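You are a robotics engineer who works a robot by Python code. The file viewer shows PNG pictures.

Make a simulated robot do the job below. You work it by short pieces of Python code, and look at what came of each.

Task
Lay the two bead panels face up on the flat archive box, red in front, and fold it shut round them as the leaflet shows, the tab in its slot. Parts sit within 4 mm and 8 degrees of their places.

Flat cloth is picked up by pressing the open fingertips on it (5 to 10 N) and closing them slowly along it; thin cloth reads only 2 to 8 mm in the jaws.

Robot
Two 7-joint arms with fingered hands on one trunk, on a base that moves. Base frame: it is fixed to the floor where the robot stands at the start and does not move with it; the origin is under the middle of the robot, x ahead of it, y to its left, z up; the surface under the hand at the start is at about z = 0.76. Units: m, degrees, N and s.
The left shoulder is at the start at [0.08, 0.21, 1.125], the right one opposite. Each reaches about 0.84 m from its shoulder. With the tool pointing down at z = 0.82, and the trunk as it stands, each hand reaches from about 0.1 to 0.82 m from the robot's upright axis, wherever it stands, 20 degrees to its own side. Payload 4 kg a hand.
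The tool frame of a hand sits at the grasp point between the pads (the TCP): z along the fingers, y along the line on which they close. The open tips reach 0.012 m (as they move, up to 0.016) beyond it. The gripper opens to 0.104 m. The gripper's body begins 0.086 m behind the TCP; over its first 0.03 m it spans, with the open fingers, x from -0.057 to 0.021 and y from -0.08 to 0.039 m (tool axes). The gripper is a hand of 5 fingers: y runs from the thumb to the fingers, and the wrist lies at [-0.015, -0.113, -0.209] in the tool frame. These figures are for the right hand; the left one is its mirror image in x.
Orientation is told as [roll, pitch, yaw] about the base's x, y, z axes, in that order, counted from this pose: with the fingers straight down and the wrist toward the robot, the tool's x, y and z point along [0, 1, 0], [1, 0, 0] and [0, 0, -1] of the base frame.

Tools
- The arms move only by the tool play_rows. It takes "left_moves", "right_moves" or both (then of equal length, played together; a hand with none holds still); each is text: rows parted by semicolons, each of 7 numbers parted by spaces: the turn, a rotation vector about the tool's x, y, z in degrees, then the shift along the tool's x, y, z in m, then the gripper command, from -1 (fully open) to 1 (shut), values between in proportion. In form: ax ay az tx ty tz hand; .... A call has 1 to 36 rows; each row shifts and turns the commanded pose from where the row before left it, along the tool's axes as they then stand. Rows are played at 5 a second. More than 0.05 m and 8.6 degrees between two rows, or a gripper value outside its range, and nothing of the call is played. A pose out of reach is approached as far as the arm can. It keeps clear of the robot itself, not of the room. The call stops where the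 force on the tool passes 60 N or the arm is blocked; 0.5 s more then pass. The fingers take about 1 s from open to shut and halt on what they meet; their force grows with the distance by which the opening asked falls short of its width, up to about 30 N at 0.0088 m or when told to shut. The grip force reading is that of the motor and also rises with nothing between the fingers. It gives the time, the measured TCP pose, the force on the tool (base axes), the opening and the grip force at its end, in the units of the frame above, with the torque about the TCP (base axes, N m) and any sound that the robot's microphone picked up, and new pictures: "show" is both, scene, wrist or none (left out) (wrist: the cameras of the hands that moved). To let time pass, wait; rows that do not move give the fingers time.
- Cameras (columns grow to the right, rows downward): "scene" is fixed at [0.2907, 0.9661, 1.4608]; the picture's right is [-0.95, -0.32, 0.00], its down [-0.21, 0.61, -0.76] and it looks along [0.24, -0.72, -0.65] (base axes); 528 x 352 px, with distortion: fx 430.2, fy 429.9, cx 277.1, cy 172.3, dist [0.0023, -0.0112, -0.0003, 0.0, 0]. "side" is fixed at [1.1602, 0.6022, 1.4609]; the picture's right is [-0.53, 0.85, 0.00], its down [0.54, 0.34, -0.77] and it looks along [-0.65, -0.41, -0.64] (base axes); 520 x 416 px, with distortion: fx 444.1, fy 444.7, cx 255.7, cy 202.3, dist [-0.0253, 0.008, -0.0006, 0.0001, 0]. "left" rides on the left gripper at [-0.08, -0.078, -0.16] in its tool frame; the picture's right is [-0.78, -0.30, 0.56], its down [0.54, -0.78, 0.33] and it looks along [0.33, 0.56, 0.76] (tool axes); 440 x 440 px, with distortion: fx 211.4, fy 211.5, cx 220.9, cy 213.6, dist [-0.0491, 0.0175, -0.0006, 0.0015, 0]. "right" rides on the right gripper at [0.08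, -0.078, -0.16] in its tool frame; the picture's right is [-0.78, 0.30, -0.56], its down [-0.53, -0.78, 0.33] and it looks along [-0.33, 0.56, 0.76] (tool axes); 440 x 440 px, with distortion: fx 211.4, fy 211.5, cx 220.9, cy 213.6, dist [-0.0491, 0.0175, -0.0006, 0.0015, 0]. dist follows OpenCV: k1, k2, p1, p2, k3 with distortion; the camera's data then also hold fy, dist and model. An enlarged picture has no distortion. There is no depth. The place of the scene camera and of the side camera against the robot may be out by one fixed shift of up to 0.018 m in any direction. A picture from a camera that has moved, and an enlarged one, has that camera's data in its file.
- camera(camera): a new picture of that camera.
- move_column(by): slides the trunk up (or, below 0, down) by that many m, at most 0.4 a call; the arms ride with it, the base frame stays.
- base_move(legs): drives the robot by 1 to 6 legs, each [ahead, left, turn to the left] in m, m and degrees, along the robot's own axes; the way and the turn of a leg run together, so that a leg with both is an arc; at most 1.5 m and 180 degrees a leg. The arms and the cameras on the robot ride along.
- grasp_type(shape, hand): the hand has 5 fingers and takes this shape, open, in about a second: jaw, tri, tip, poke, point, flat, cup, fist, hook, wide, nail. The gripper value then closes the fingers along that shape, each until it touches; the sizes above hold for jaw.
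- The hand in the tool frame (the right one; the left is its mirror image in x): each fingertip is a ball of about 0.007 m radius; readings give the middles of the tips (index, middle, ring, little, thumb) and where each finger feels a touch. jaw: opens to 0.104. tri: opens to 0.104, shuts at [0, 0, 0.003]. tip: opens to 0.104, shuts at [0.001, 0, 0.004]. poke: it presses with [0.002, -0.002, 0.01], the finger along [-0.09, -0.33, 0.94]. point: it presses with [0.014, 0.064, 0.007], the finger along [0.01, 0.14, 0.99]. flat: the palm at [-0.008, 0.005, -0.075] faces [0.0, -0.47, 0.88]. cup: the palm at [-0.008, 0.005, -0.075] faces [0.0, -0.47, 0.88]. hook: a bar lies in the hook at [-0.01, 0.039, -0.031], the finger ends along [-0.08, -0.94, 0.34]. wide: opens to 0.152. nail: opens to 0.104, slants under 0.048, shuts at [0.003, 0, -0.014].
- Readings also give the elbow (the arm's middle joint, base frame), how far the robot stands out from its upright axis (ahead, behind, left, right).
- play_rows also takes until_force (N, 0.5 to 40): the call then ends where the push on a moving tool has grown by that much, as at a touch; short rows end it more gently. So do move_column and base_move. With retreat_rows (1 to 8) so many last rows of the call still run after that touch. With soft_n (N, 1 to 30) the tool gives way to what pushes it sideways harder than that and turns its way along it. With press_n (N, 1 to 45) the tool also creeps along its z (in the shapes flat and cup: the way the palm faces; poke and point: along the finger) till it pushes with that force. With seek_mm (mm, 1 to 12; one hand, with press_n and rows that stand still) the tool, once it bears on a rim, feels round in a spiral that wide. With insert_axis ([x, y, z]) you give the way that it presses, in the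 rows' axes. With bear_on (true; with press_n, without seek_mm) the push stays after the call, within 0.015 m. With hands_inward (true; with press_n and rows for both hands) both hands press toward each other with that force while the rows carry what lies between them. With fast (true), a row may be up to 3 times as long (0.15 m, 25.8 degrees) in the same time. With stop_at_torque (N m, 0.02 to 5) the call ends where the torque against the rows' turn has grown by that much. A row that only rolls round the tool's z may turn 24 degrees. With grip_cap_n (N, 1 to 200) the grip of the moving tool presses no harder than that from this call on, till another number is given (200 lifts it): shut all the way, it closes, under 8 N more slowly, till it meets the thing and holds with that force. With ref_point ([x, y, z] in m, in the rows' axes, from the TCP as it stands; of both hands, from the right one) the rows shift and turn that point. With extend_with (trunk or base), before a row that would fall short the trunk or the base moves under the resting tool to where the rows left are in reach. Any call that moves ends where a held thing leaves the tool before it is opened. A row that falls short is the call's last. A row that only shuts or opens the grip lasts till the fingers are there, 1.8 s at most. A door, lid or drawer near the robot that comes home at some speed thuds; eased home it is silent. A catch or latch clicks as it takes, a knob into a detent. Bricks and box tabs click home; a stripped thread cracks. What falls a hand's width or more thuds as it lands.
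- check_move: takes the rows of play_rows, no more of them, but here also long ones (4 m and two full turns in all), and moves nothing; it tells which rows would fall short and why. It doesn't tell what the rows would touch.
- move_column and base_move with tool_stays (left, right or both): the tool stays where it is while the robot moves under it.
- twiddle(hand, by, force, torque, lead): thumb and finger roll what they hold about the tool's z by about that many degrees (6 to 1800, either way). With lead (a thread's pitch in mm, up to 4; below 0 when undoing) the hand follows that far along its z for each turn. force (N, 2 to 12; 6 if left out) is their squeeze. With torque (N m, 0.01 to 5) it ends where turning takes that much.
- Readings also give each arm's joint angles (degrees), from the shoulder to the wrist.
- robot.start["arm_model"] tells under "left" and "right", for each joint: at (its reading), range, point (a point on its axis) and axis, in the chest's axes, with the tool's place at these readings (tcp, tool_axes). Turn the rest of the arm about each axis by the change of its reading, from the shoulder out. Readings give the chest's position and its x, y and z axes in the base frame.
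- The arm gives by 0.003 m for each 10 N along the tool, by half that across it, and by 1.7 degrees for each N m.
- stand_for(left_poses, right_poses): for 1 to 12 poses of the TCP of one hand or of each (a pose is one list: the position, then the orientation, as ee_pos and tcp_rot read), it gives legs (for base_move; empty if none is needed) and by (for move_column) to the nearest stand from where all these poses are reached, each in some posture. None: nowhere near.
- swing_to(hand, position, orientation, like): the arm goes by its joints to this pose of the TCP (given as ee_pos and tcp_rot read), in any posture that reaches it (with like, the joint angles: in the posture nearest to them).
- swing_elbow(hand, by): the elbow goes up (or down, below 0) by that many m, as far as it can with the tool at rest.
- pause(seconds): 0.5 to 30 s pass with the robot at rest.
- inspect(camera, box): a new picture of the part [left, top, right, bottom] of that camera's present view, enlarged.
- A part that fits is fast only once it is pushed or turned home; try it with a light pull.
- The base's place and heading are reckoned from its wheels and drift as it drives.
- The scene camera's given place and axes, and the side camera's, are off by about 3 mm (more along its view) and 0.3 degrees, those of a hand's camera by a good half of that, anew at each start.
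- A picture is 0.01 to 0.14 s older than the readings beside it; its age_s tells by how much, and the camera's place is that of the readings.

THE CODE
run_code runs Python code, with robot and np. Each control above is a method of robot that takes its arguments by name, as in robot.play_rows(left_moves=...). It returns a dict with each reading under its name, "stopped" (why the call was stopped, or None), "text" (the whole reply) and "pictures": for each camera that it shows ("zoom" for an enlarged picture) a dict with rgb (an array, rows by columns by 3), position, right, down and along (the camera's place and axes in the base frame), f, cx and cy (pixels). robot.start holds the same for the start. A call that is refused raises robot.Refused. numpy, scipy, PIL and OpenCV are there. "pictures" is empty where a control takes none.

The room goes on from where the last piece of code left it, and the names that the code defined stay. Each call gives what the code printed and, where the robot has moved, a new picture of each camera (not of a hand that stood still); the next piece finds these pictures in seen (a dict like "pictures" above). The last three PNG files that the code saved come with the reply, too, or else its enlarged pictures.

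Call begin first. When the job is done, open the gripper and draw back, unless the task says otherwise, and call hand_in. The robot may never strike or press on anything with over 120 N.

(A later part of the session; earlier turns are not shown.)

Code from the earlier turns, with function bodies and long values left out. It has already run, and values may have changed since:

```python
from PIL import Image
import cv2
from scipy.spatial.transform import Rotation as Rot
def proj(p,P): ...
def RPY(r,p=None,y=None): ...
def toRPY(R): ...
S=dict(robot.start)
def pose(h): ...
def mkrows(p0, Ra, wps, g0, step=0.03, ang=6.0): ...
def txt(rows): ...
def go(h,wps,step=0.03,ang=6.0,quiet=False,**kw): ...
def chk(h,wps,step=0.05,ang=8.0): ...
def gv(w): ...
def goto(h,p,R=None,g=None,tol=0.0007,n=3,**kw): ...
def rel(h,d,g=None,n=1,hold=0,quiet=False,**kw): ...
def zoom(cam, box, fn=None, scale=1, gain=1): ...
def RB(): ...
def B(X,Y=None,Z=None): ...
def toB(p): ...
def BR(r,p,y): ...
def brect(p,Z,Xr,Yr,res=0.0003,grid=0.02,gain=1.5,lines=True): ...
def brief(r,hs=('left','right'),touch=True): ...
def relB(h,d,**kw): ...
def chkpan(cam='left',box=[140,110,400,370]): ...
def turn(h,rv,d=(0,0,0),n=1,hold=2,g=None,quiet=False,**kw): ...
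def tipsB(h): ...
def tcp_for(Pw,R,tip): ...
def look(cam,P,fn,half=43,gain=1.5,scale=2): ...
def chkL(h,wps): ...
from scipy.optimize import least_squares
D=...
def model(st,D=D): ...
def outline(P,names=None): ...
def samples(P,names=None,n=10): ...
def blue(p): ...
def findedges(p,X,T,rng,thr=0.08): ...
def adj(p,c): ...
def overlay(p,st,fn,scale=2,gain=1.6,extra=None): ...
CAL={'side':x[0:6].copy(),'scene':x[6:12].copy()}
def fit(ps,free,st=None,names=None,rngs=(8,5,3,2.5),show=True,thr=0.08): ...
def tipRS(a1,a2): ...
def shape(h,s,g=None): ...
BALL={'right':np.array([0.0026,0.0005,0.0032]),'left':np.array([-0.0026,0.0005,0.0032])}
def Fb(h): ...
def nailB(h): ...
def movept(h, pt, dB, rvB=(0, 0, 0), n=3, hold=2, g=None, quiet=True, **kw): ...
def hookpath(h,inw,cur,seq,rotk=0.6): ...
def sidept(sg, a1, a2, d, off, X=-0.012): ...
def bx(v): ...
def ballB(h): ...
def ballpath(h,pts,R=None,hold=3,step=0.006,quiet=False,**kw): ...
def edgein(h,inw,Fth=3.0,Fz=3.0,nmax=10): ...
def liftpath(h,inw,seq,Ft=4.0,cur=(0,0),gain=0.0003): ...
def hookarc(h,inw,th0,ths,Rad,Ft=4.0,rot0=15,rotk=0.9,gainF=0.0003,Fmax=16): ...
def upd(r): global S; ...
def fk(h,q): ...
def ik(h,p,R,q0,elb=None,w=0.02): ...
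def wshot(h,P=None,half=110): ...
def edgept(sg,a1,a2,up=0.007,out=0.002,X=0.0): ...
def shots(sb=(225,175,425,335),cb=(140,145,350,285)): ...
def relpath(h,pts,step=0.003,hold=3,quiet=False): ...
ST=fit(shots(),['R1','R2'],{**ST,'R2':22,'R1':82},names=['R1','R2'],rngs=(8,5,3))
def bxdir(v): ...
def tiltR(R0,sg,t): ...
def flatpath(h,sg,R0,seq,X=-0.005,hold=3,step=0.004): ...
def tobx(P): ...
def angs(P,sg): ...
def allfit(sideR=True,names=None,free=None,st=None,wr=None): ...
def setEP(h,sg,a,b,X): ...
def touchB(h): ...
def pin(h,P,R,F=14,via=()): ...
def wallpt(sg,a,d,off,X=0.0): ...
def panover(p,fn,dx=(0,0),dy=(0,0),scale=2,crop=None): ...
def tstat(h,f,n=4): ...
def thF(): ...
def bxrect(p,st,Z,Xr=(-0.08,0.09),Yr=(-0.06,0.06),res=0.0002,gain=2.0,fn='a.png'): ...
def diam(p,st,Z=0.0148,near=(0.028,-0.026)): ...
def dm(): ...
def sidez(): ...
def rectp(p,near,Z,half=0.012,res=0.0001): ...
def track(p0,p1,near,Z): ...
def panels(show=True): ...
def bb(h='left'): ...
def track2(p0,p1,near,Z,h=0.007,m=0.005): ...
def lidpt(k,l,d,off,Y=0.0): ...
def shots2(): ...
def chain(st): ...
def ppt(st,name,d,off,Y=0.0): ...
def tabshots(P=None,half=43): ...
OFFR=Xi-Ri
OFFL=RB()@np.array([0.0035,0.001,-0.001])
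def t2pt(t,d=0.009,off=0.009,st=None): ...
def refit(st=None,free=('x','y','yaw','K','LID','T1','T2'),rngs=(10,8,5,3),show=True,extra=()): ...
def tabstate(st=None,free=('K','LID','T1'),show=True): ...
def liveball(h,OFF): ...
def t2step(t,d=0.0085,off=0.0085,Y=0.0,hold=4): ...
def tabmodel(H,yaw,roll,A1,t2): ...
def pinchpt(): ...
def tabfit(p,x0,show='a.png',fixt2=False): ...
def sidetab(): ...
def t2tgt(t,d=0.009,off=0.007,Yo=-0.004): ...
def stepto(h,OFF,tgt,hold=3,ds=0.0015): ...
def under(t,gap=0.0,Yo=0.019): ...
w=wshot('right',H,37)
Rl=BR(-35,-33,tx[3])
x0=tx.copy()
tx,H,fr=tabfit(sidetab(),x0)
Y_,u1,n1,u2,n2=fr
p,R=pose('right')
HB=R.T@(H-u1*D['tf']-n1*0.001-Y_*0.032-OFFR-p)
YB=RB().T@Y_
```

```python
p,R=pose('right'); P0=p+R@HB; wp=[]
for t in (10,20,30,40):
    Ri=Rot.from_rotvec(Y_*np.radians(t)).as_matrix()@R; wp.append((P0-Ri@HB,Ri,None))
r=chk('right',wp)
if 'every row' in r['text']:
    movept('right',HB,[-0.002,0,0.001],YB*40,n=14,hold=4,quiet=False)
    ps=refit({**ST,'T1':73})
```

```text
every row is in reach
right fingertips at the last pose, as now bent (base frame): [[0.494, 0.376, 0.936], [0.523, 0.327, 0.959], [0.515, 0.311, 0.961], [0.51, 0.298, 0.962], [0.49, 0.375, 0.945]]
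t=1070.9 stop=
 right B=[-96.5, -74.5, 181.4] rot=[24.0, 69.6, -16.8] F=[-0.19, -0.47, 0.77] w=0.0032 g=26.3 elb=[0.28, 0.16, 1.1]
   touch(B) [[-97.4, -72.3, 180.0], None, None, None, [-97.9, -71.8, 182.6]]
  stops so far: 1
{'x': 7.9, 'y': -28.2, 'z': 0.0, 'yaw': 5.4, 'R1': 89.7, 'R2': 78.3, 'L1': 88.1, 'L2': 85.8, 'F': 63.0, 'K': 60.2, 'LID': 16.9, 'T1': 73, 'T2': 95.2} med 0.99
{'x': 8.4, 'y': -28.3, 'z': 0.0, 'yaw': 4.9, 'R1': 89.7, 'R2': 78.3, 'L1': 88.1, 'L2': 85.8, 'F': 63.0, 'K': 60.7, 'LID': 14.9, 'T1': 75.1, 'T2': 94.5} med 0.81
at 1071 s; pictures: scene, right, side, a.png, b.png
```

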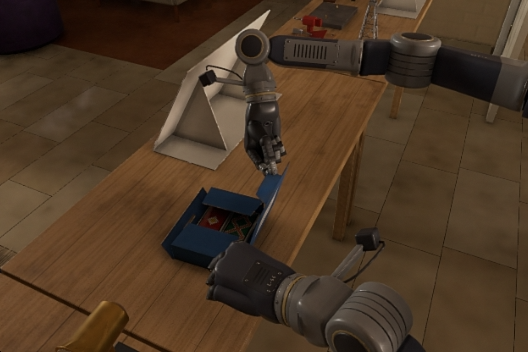

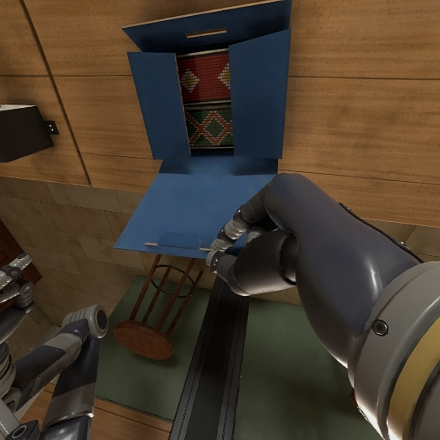

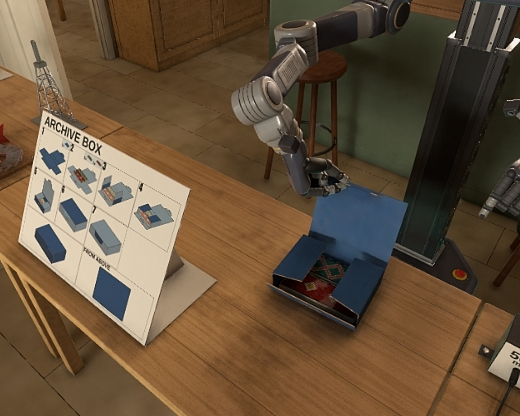

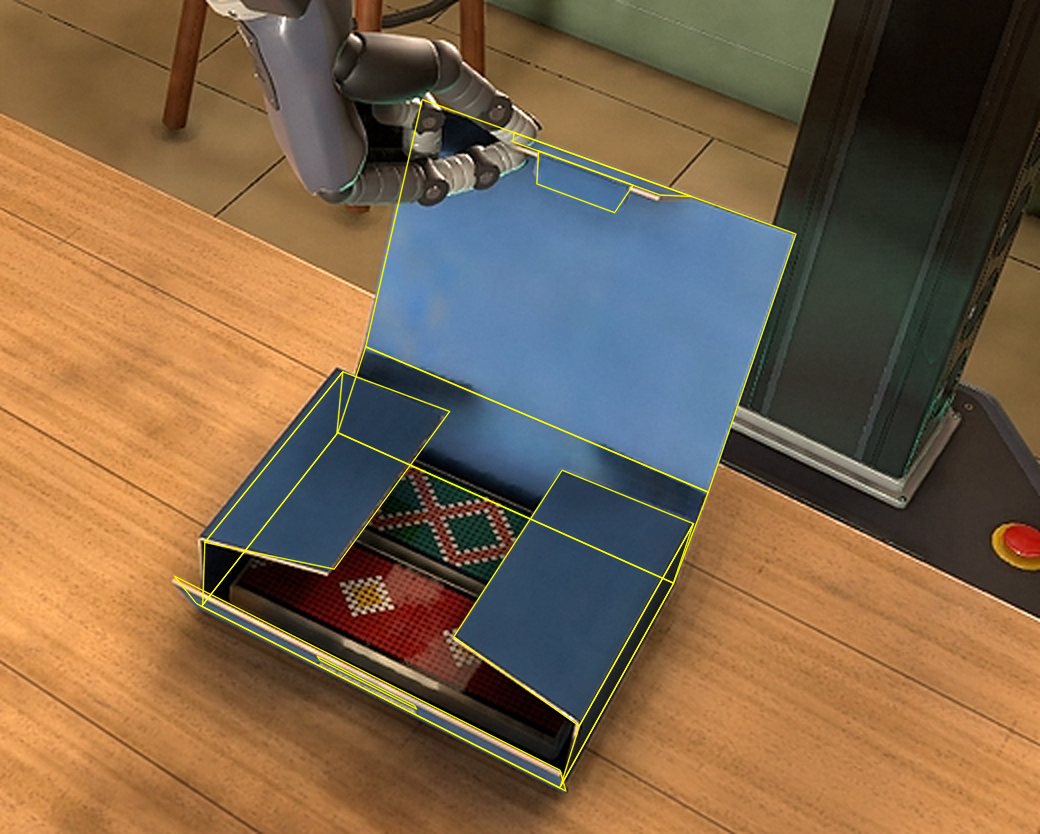

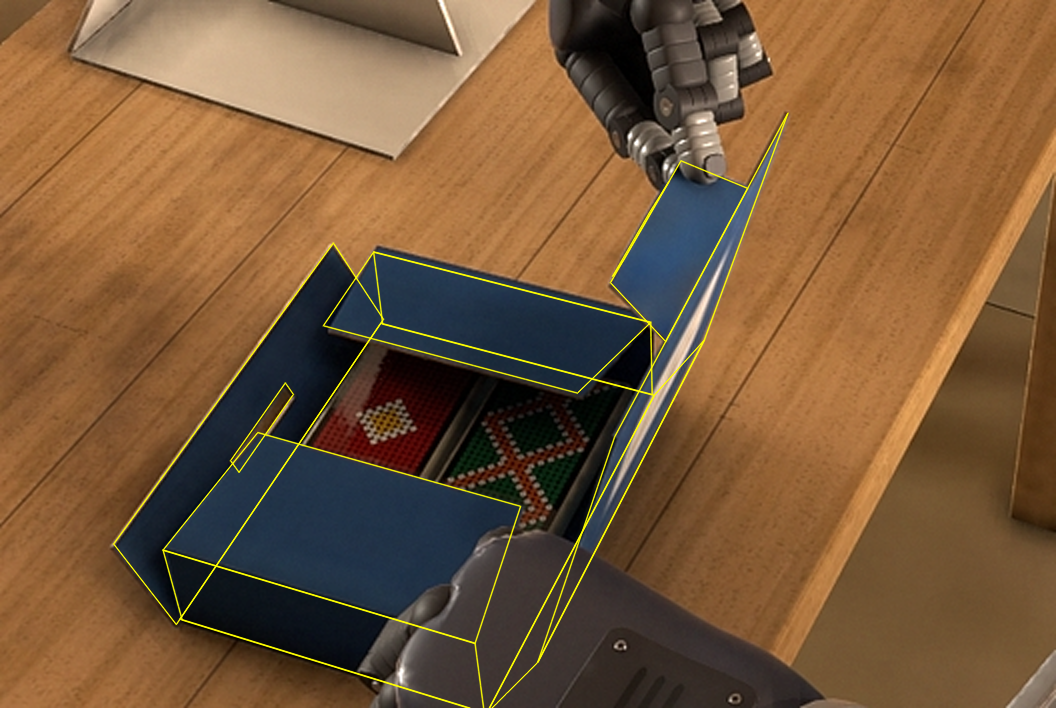

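```python
upd(robot.pause(seconds=4))
rel('right',[0,0,0],g=gv(0.012),hold=3,quiet=True)
rel('right',[0,0,0],g=gv(0.028),hold=4)
ps=refit({**ST,'T1':56})
w=zoom('right',[110,0,310,200],'c.png',2,1.8)
```

```text
t=1078.4 stop=
 right B=[-96.4, -74.2, 180.9] rot=[23.9, 69.7, -16.9] F=[-0.03, 0.18, 0.07] w=0.0297 g=0.0 elb=[0.28, 0.15, 1.1]
  stops so far: 1
{'x': 8.5, 'y': -28.0, 'z': 0.0, 'yaw': 4.9, 'R1': 89.7, 'R2': 78.3, 'L1': 88.1, 'L2': 85.8, 'F': 63.0, 'K': 60.7, 'LID': 14.9, 'T1': 56, 'T2': 94.5} med 1.1
{'x': 7.7, 'y': -27.8, 'z': 0.0, 'yaw': 5.6, 'R1': 89.7, 'R2': 78.3, 'L1': 88.1, 'L2': 85.8, 'F': 63.0, 'K': 56.5, 'LID': 19.3, 'T1': 56.5, 'T2': 90.0} med 0.71
at 1078 s; pictures: scene, right, side, a.png, b.png, c.png
```

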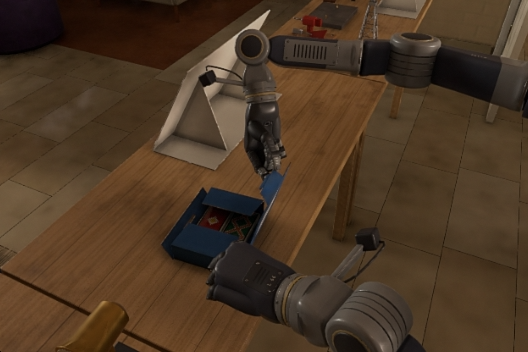

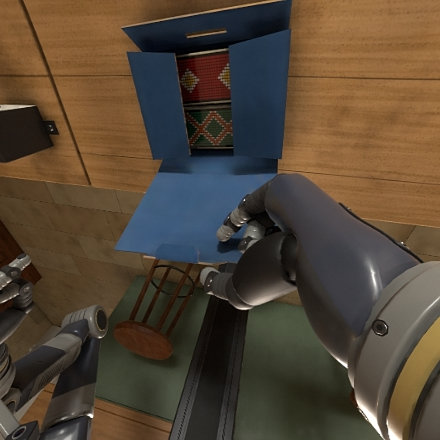

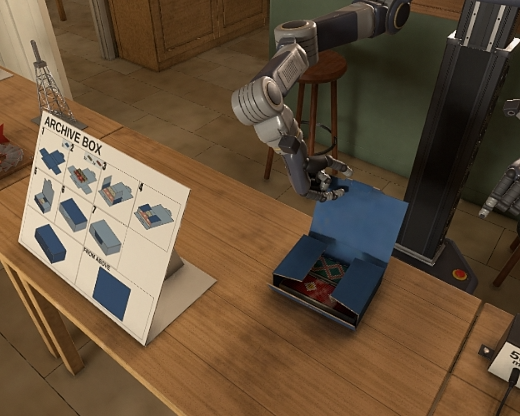

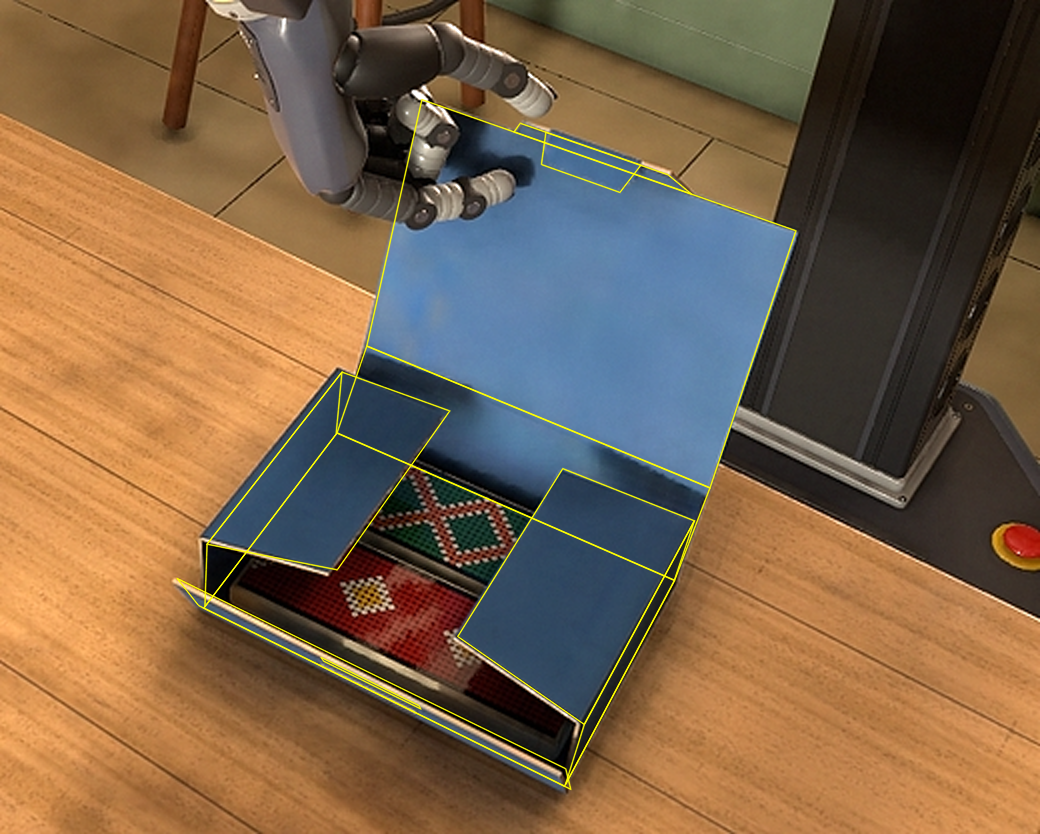

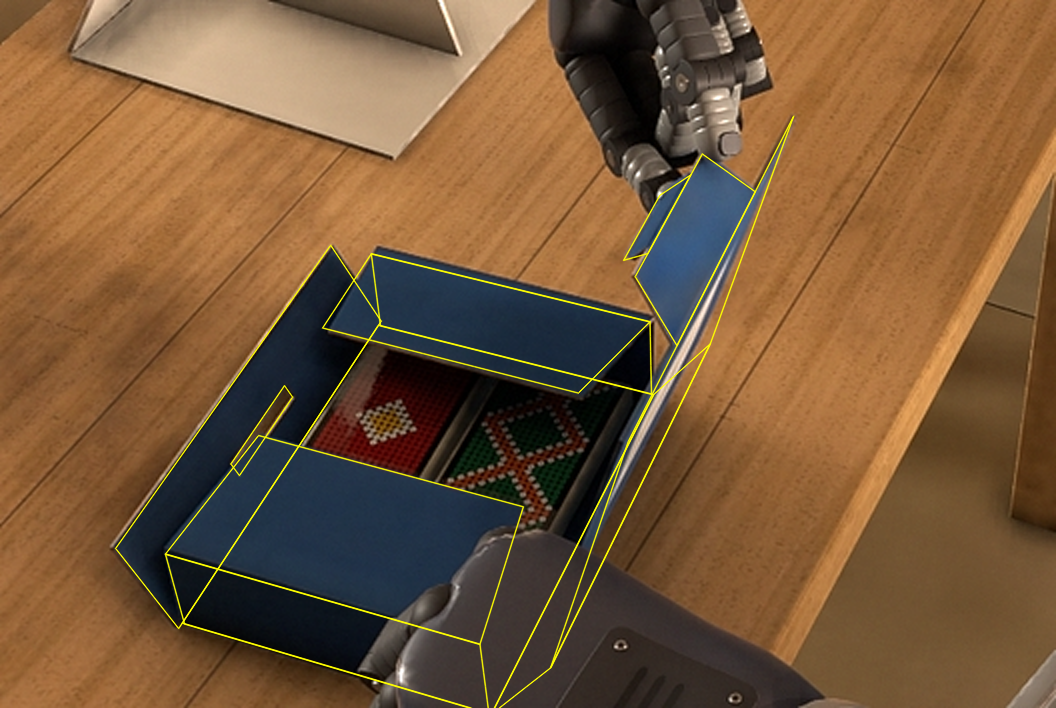

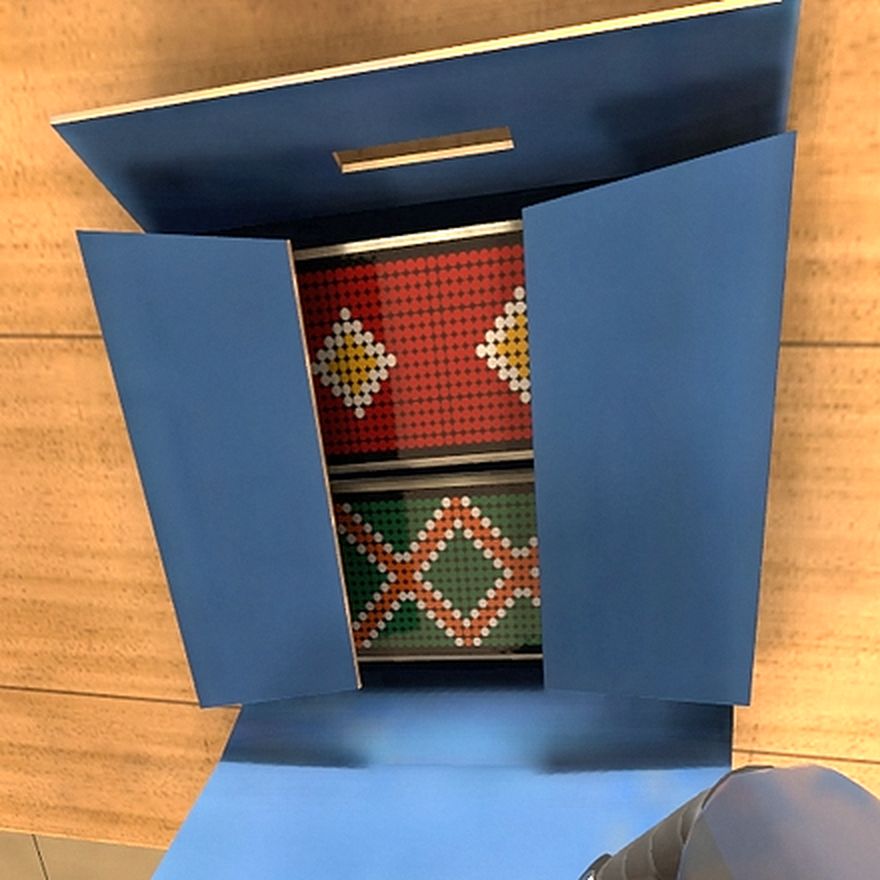

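```python
wtop=zoom('right',[110,0,310,200])
p,R=pose('right')
go('right',[(p-R@np.array([0,0,0.05]),R,None)],step=0.012,quiet=True)
p,R=pose('right')
go('right',[(p+RB()@np.array([0,-0.06,0.0]),BR(35,40,-5),None),(B(-0.10,-0.21,0.19),BR(30,0,0),None)])
print(S['right_joint angles'])
# thickness-aware model: hinges in the mid-plane, both faces
def model3(st,t=0.002):
    P={}
    def ch(o,out,side,segs):
        o=np.array(o,float);out=np.array(out,float);side=np.array(side,float);ang=0;up=np.array([0,0,1.])
        for name,a,L,w0,w1 in segs:
            ang+=np.radians(a); d=out*np.cos(ang)+up*np.sin(ang); n=-out*np.sin(ang)+up*np.cos(ang); e=o+d*L
            q=np.array([o-side*w0,o+side*w0,e+side*w1,e-side*w1])
            if name=='T2': q=np.array([o-side*.0214,o+side*.0214,o+d*.009+side*.0214,e+side*.0165,e-side*.0165,o+d*.009-side*.0214])
            P[name+'i']=q+n*t/2; P[name+'o']=q-n*t/2
            if name=='F':
                q=np.array([o+d*D['s0']-side*D['sy'],o+d*D['s0']+side*D['sy'],o+d*D['s1']+side*D['sy'],o+d*D['s1']-side*D['sy']]); P['sloti']=q+n*t/2; P['sloto']=q-n*t/2
            o=e
    a,b=D['a'],D['b']; z=t/2
    ch([0,-b,z],[0,-1,0],[1,0,0],[('R1',st['R1'],D['sw'],D['sa'],D['sa']),('R2',st['R2'],D['sf'],D['sa'],D['sfa'])])
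    ch([0,b,z],[0,1,0],[1,0,0],[('L1',st['L1'],D['sw'],D['sa'],D['sa']),('L2',st['L2'],D['sf'],D['sa'],D['sfa'])])
    ch([a,0,z],[1,0,0],[0,1,0],[('F',st['F'],D['fw'],D['fb'],D['fb'])])
    ch([-a,0,z],[-1,0,0],[0,1,0],[('K',st['K'],D['bw'],b,b),('LID',st['LID'],D['lid'],b,b),('T1',st['T1'],D['tf'],D['tf0'],D['tf1']),('T2',st['T2'],D['tb'],D['tb0'],D['tb1'])])
    Rz=Rot.from_euler('z',st['yaw'],degrees=True).as_matrix()
    return {k:B(v@Rz.T+[st['x'],st['y'],st['z']]) for k,v in P.items()}
```

```text
!! right hand out of reach, approached as far as the arm can row 4 (row 4: joint 4 at its end (1 is at the shoulder); short by 0.004 m and 0.0 degrees)
t=1084.2 stop=
 right B=[-99.0, -209.3, 190.3] rot=[30.0, 0.2, 0.1] F=[0.28, 0.23, -0.9] w=0.0297 g=0.0 elb=[0.1, -0.03, 1.08]
  stops so far: 1
[60.2, 82.5, -82.0, 97.1, 82.1, -52.7, 45.7]
at 1084 s; pictures: scene, right, side, 1263_zoom.png
```

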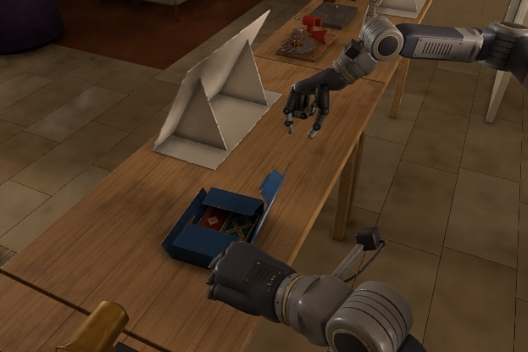

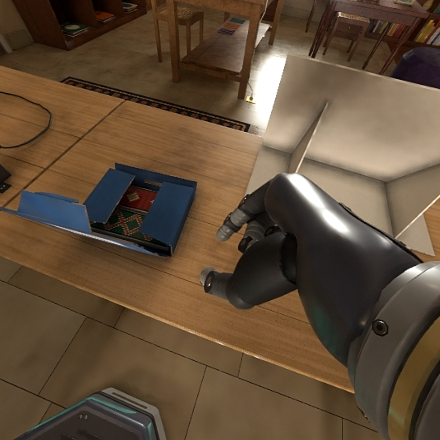

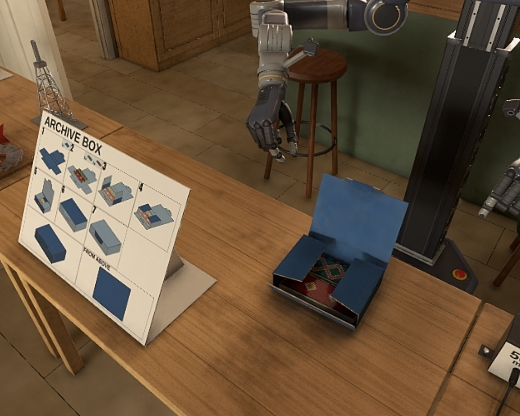

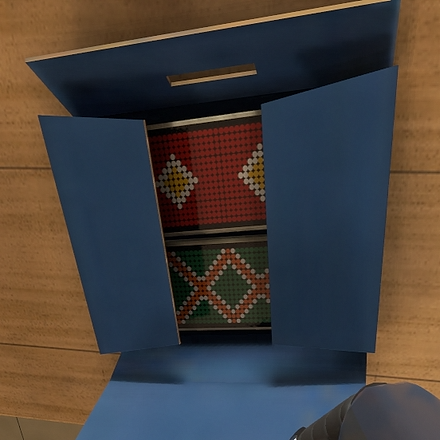

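```python
PAN=['R1','R2','L1','L2','F','K','LID','T1','T2']
def vis_edges(p,st,names,ds=0.004):
    M=model3(st); cam=np.array(p['position']); keys=[]
    for n in names:
        nn=M[n+'i'][0]-M[n+'o'][0]; f='i' if (cam-M[n+'i'].mean(0))@nn>0 else 'o'
        for k in ([n+f]+(['slot'+f] if n=='F' else [])):
            q=M[k]
            for i in range(len(q)):
                if not k.startswith('slot') and i==0: continue
                a,b=q[i],q[(i+1)%len(q)]; m=int(np.clip(np.linalg.norm(b-a)/ds,2,14))
                for t in np.linspace(0.1,0.9,m):
                    X=a+(b-a)*t
                    if i==2 and n in('R1','L1','K'): continue
                    if i==2 and n=='LID' and abs(t-.5)*2*D['b']<D['tf0']+.003: continue
                    if i==2 and n=='T1' and abs(t-.5)*2*D['tf1']<0.024: continue
                    hid=False
                    for o in PAN:
                        if o==n: continue
                        Q=(M[o+'i']+M[o+'o'])/2; no=M[o+'i'][0]-M[o+'o'][0]; s=((Q[0]-X)@no)/((cam-X)@no)
                        if s>0.002 and s<1:
                            Pq=X+(cam-X)*s; c=[np.cross(Q[(j+1)%len(Q)]-Q[j],Pq-Q[j])@no for j in range(len(Q))]
                            if min(c)>-1e-9*0 and min(c)>=0 or max(c)<=0: hid=True;break
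                    if not hid: keys.append((k,i,t))
    return keys
def pts3(M,keys):
    X=np.array([M[k][i]+(M[k][(i+1)%len(M[k])]-M[k][i])*t for k,i,t in keys]); T=np.array([M[k][(i+1)%len(M[k])]-M[k][i] for k,i,t in keys])
    return X,T/np.linalg.norm(T,axis=1)[:,None]
def over3(p,st,fn,scale=2,gain=1.6,names=PAN):
    im=cv2.resize(np.clip(p['rgb']*float(gain),0,255).astype(np.uint8),None,fx=scale,fy=scale,interpolation=cv2.INTER_CUBIC)
    X,T=pts3(model3(st),vis_edges(p,st,names))
    for u in (proj(p,X)+.5)*scale-.5:
        if np.abs(u).max()<5000: cv2.circle(im,(int(u[0]*16),int(u[1]*16)),20,(255,255,0),-1,cv2.LINE_AA,4)
    Image.fromarray(im).save(fn)
def fit3(ps,free,st=None,names=PAN,rngs=(8,5,3,2.5),show=True,camfree=(),prior=15):
    st=dict(ST if st is None else st); xs=np.array([.001 if k in 'xyz' else 1. for k in free]+[.001]*3*len(camfree))
    x=np.array([st[k] for k in free]+[0.]*3*len(camfree)); x0=x.copy(); nf=len(free)
    def off(x,j): return x[nf+3*camfree.index(j):nf+3*camfree.index(j)+3] if j in camfree else 0
    for rng in rngs:
        s={**st,**dict(zip(free,x))}; M=model3(s); KS=[vis_edges(p,s,names) for p in ps]; obs=[]
        for j,(p,ks) in enumerate(zip(ps,KS)):
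            X,T=pts3(M,ks); obs.append(findedges(p,X-off(x,j),T,rng))
        def res(x):
            M=model3({**st,**dict(zip(free,x))})
            return np.concatenate([(((proj(p,pts3(M,ks)[0]-off(x,j))-u)*nr).sum(1))[ok]/0.6 for j,(p,ks,(u,nr,ok)) in enumerate(zip(ps,KS,obs))]+[(x-x0)/xs/prior])
        so=least_squares(res,x,loss='cauchy' if rng<6 else 'soft_l1',x_scale=xs); x=so.x
    st.update(dict(zip(free,map(float,x))))
    for j in camfree: ps[j]['position']=np.array(ps[j]['position'])+off(x,j); print(' cam',j,'shift',(RB().T@off(x,j)*1000).round(1))
    print({k:round(v*(1000 if k in 'xyz' else 1),1) for k,v in st.items()},'med',np.median(np.abs(so.fun)).round(2))
    if show:
        for p,fn in zip(ps,('a.png','b.png','c.png')): over3(p,st,fn)
    return st
ps=shots(sb=(250,160,430,340),cb=(150,150,310,275))+[dict(wtop)]
ALL=['x','y','yaw']+PAN
st=fit3(ps,ALL,st={**ST,'T2':95,'R1':87,'R2':83},camfree=(2,)); ST.update(st)
```

```text
cam 2 shift [0.9 1.5 4.7]
{'x': 7.8, 'y': -27.7, 'z': 0.0, 'yaw': 5.0, 'R1': 87.4, 'R2': 82.9, 'L1': 89.7, 'L2': 85.3, 'F': 60.2, 'K': 64.6, 'LID': 9.2, 'T1': 56.1, 'T2': 103.6} med 0.77
at 1084 s; pictures: a.png, b.png, c.png
```

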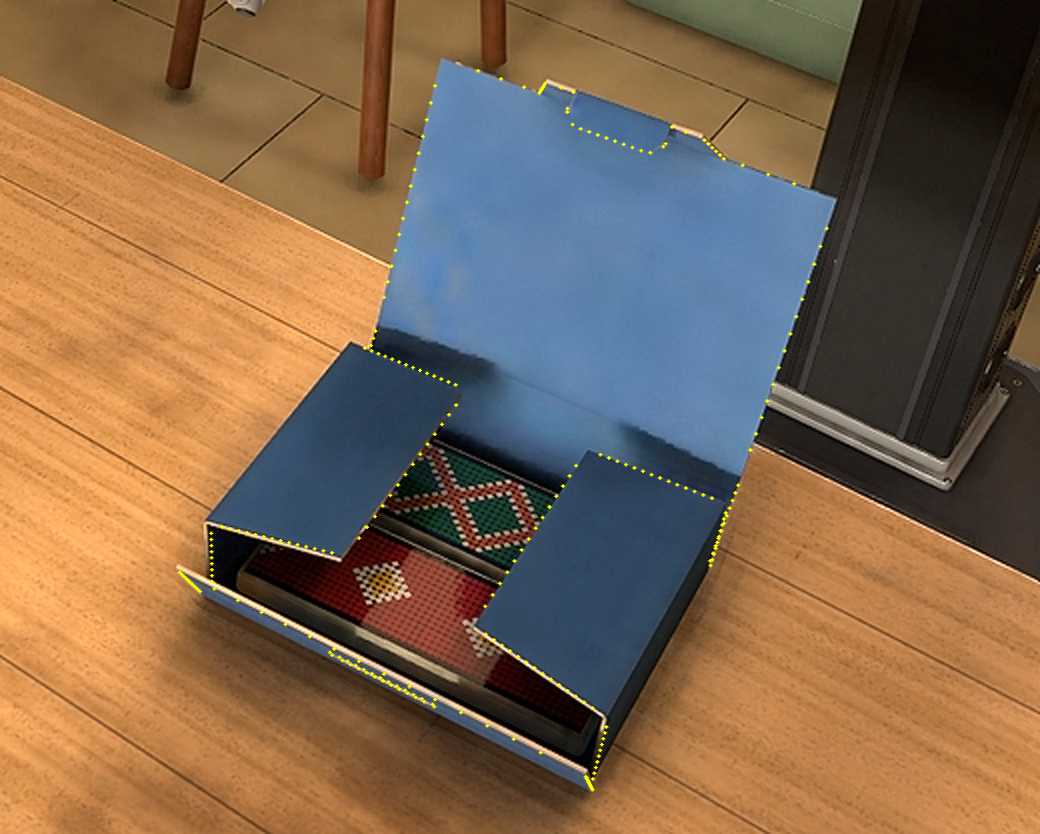

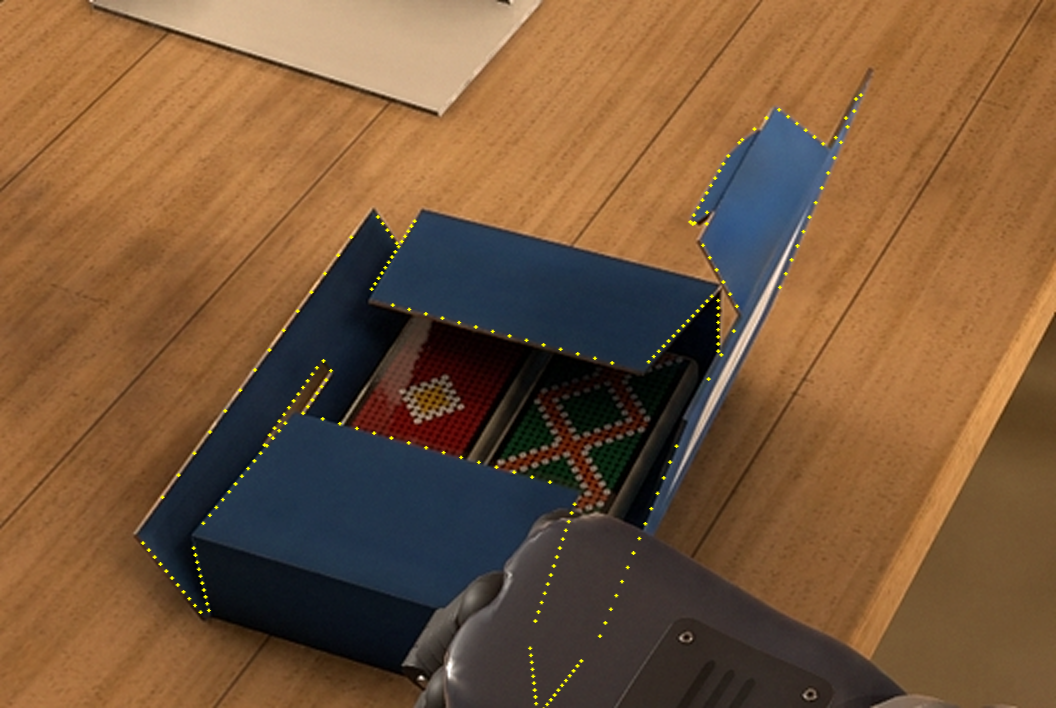

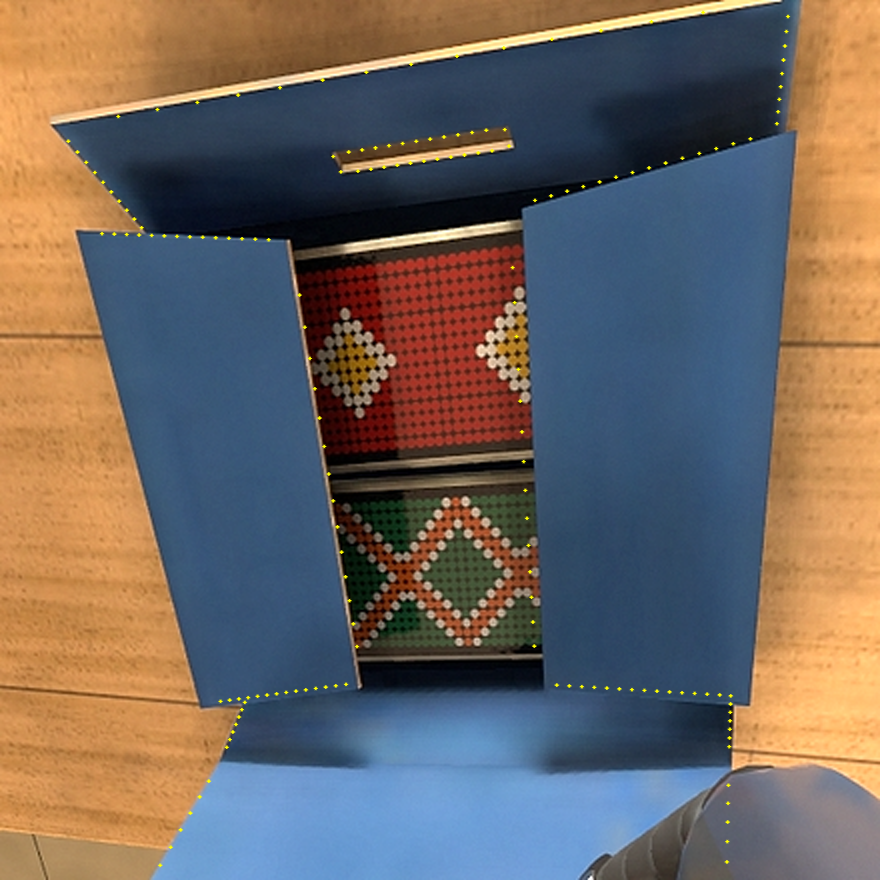

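```python
import inspect as _i
r=shots()
print(type(r))
```

```text
<class 'list'>
at 1084 s; pictures: 1269_zoom.png, 1270_zoom.png
```

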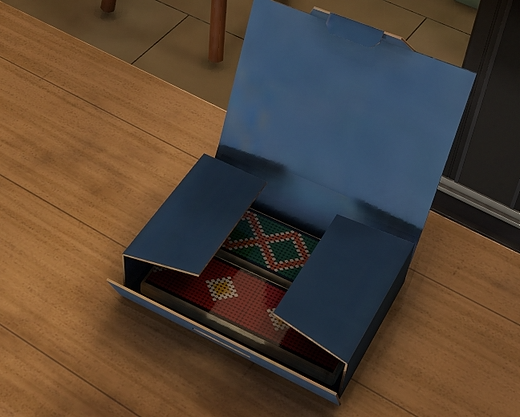

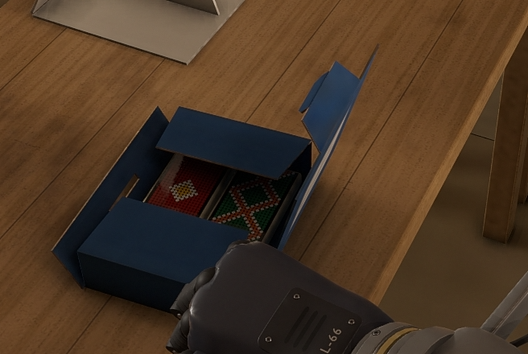

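```python
ps2=[adj(zoom('side',(260,225,380,321)),CAL['side']),adj(zoom('scene',(170,185,290,265)),CAL['scene'])]
ims=[bxrect(p,ST,0.0148,gain=2.2) for p in ps2]
try:
    ims.append(bxrect(ps[2],ST,0.0148,gain=2.2))
except Exception as e: print(e)
Image.fromarray(np.hstack(ims)).save('a.png')
print(len(ps))
```

```text
3
at 1084 s; pictures: a.png
```

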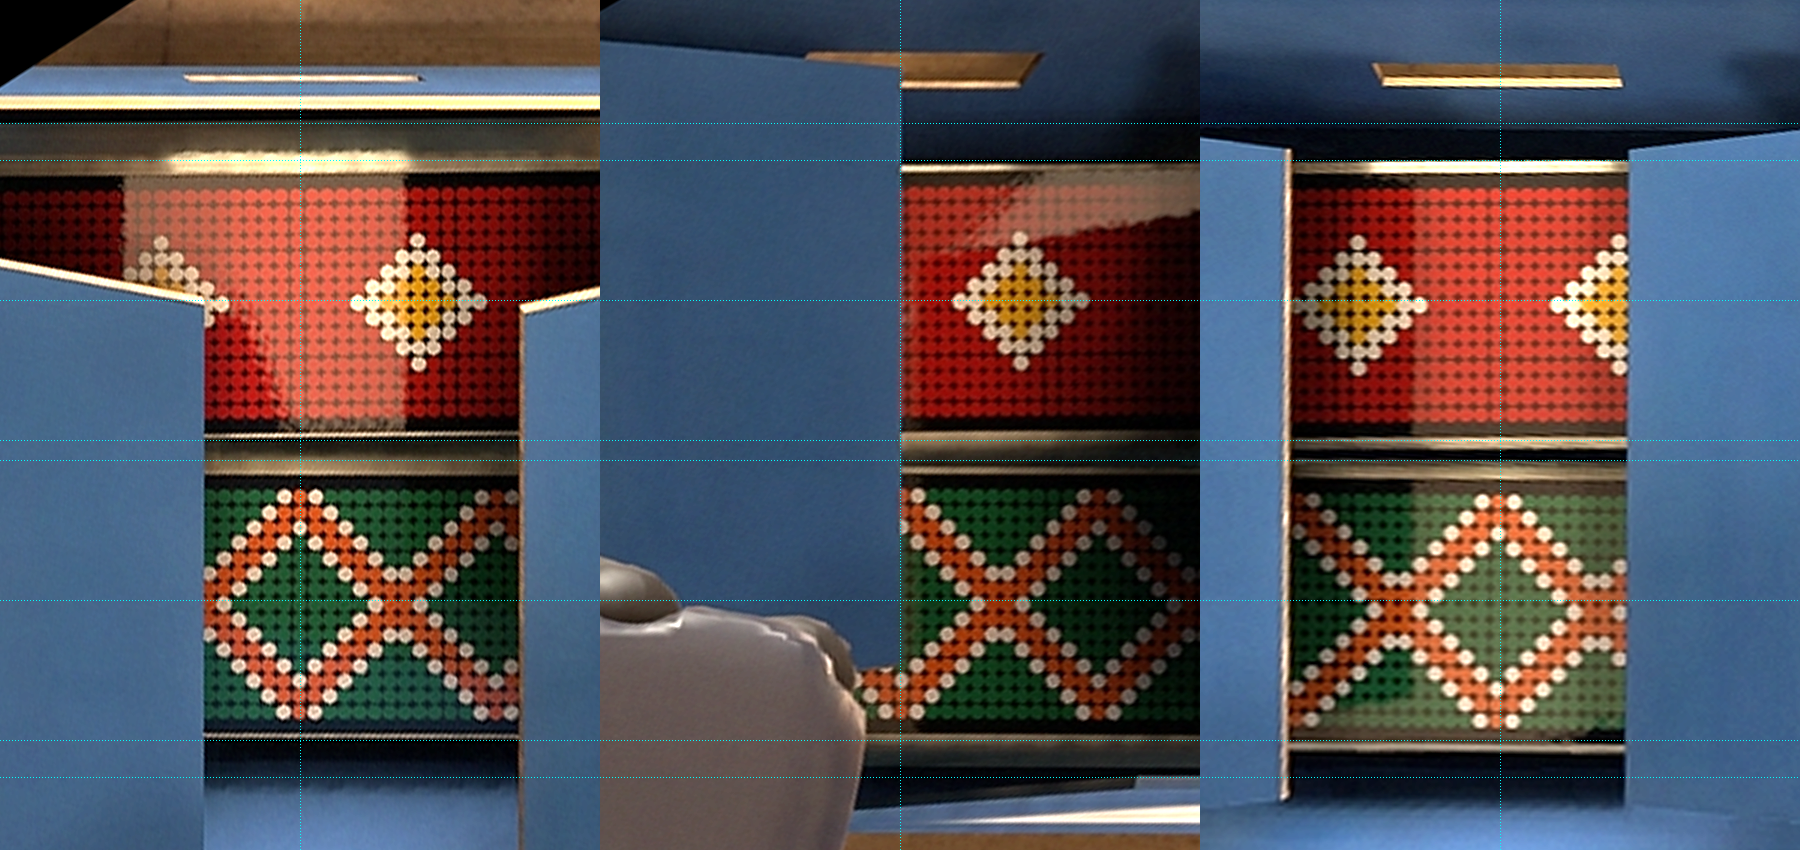

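```python
print({k:S[k] for k in S if 'finger' in k or 'base' in k or 'chest' in k or 'joints' in k})
print(toB(np.array([-0.056,0.470,0.76])))
print(RB())
for n,(o,u,nn,A) in chain(ST).items(): print(n,(o*1000).round(1),A)
c=robot.camera(camera='side')['pictures']['side']; Image.fromarray(c['rgb']).resize((1040,832),Image.LANCZOS).save('a.png')
c=robot.camera(camera='scene')['pictures']['scene']; Image.fromarray(c['rgb']).resize((1056,704),Image.LANCZOS).save('b.png')
c=robot.camera(camera='left')['pictures']['left']; Image.fromarray(c['rgb']).resize((880,880),Image.LANCZOS).save('c.png')
```

```text
{'left_fingertips': [[-0.002, -0.0015, 0.0032], [0.0089, -0.0036, -0.0471], [0.0247, -0.0084, -0.0565], [0.0373, -0.0093, -0.0614], [-0.006, -0.0037, -0.0412]], 'right_fingertips': [[-0.0003, 0.021, 0.004], [-0.0084, -0.0042, -0.0477], [-0.025, -0.0069, -0.0559], [-0.0363, -0.0088, -0.0623], [0.0004, -0.0221, 0.003]], "right joints allow a turn about the tool's z of": [150.0, -130.0], 'chest position': [-0.0524, 0.471, 1.1212], 'chest axes': [[0.9933, -0.1153, -0.0022], [0.1153, 0.9933, 0.0002], [0.0022, -0.0004, 1.0]]}
[-0.6494652  -0.03601795  0.        ]
[[ 0.99461273  0.10366054  0.        ]
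 [-0.10366054  0.99461273 -0.        ]
 [-0.          0.          1.        ]]
K [-65.3   0.    1.5] 64.61367608334548
LID [-85.4   0.   43.9] 73.76771057179931
T1 [-123.2    0.   173.4] 129.84769932752093
T2 [-106.5    0.   193.4] 233.47204497361616
at 1084 s; pictures: a.png, b.png, c.png
```

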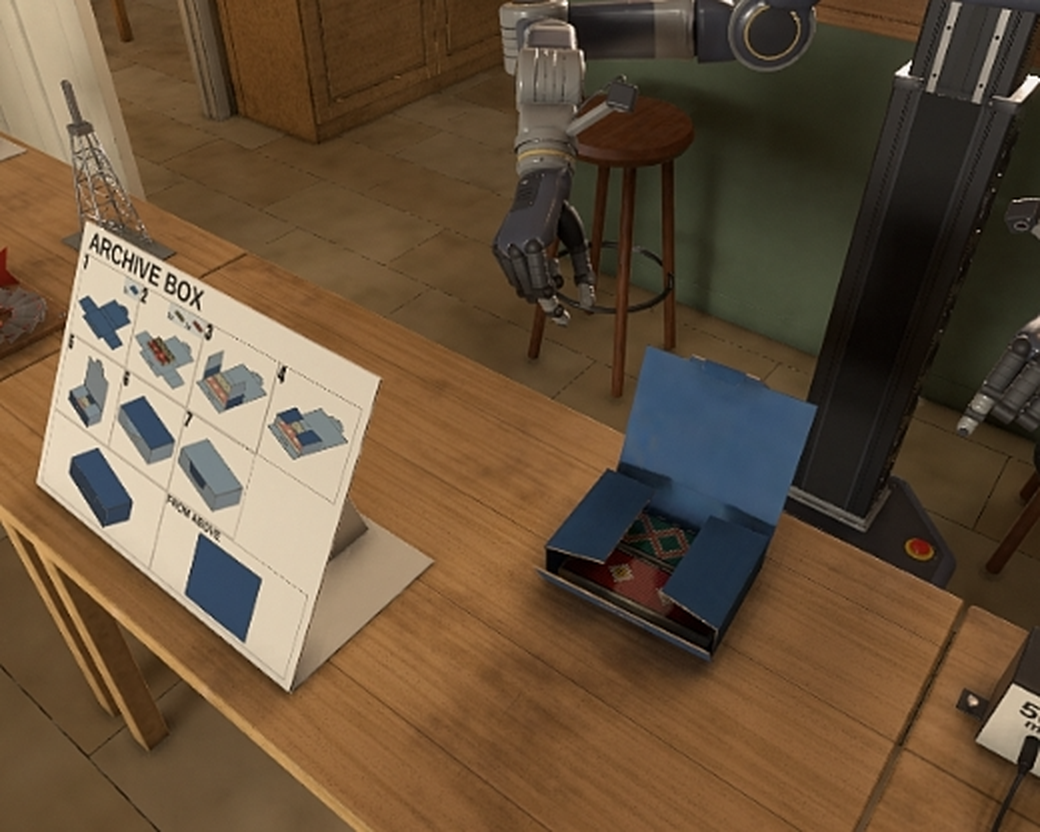

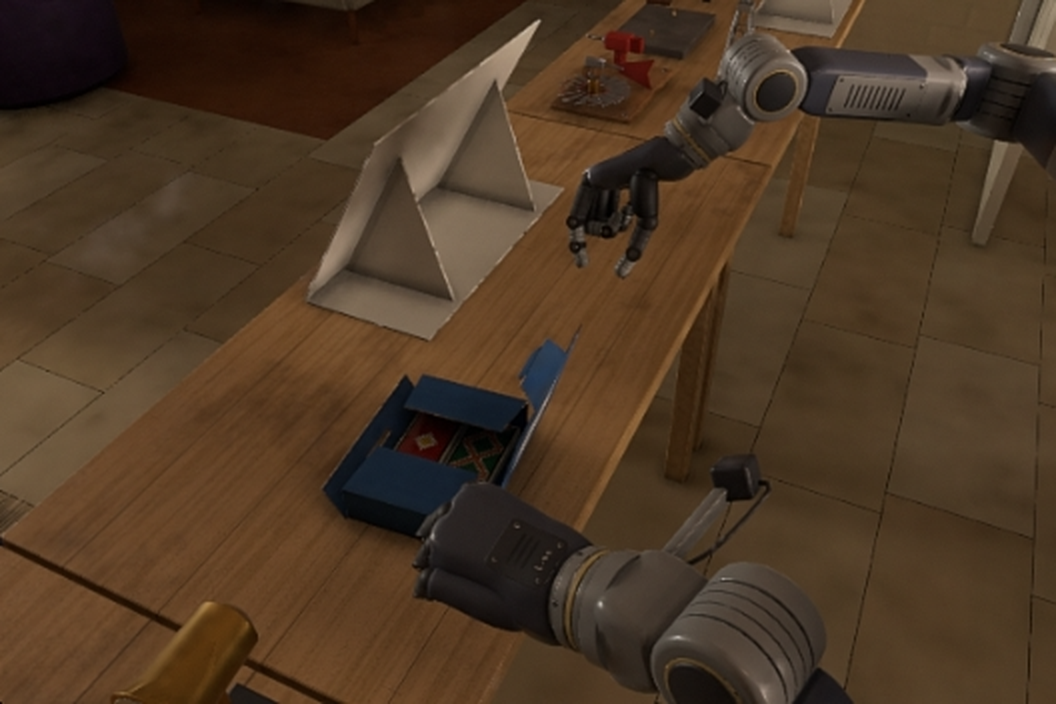

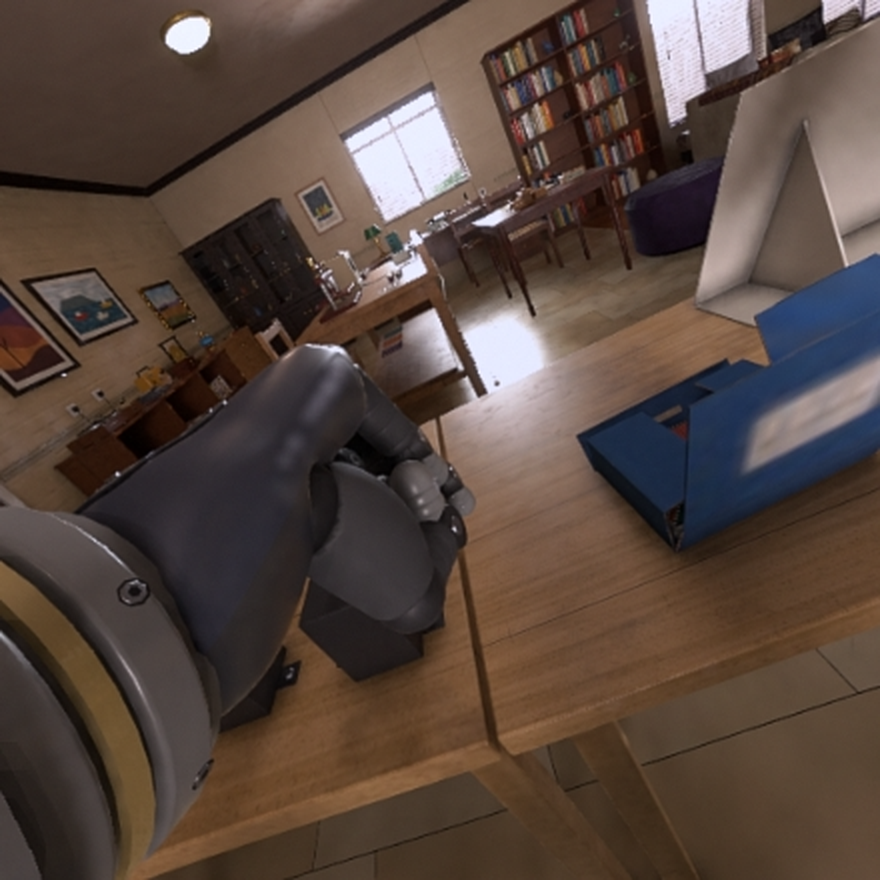

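```python
shape('left','tip'); print(S['left_fingertips'])
rel('left',[0,0,0],g=gv(0.075),hold=3); print(S['left_fingertips'])
shape('right','poke',1); rel('right',[0,0,0],hold=2); print(S['right_fingertips'])
def pz(p,R): return list(map(float,p))+list(map(float,toRPY(R)))
IL=np.array(S['left_fingertips'][0]); TL=np.array(S['left_fingertips'][4])
yw=ST['yaw']
def stl(k,lid): s=dict(ST); s['K']=k; s['LID']=lid; return s
LP=[]
for (k,l,d,pit) in ((64.6,9,115,-35),(90,20,100,-35),(90,70,77,-28),(90,90,77,-25)):
    R=BR(-18,pit,yw); P=ppt(stl(k,l),'LID',d/1000,0.008,-0.015); LP.append(pz(tcp_for(P-OFFL,R,IL),R))
    print((tobx(P)*1000).round(1),(tobx(P+R@(TL-IL))*1000).round(1))
RP=[]
for P in ([0.1,-0.075,0.03],[0.073,-0.075,0.037],[0.095,-0.02,0.04],[0.075,-0.02,0.028]):
    R=BR(42,0,yw); RP.append(pz(tcp_for(bx(P)-OFFR,R,BALL['right']),R))
print(robot.stand_for(left_poses=LP,right_poses=RP)['text'])
```

```text
[[0.0002, 0.0529, 0.0049], [0.0089, -0.0036, -0.0471], [0.0247, -0.0084, -0.0565], [0.0373, -0.0093, -0.0614], [0.0004, -0.0557, 0.0026]]
t=1086.9 stop=
 left B=[-149.8, 171.9, 196.8] rot=[-15.4, -29.7, 0.5] F=[0.02, 0.08, -0.08] w=0.0783 g=0.1 elb=[0.09, 0.83, 0.86]
  stops so far: 1
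[[0.0006, 0.0438, 0.0047], [0.0089, -0.0036, -0.0471], [0.0254, -0.0062, -0.055], [0.0372, -0.0082, -0.0604], [-0.0007, -0.0453, 0.0034]]
t=1089.8 stop=
 right B=[-99.0, -209.3, 190.3] rot=[30.0, 0.2, 0.1] F=[-0.08, 0.32, -0.04] w=0.0002 g=0.0 elb=[0.1, -0.03, 1.08]
  stops so far: 1
[[0.0019, -0.0007, 0.0032], [-0.0089, -0.0034, -0.0474], [-0.0255, -0.0071, -0.0546], [-0.0369, -0.0085, -0.0611], [0.0066, -0.0031, -0.041]]
[-125.6  -15.   151.9] [-199.5  -15.8  102.2]
[-38.7 -15.  145.1] [-112.6  -15.8   95.4]
[  4.3 -15.   82.3] [-75.2 -15.8  41.9]
[ 11.7 -15.   56.4] [-69.8 -15.8  20.2]
legs: [[0.15, 0.0, 0.0]]
by: 0.0
at 1090 s; pictures: scene, right, left, side
```

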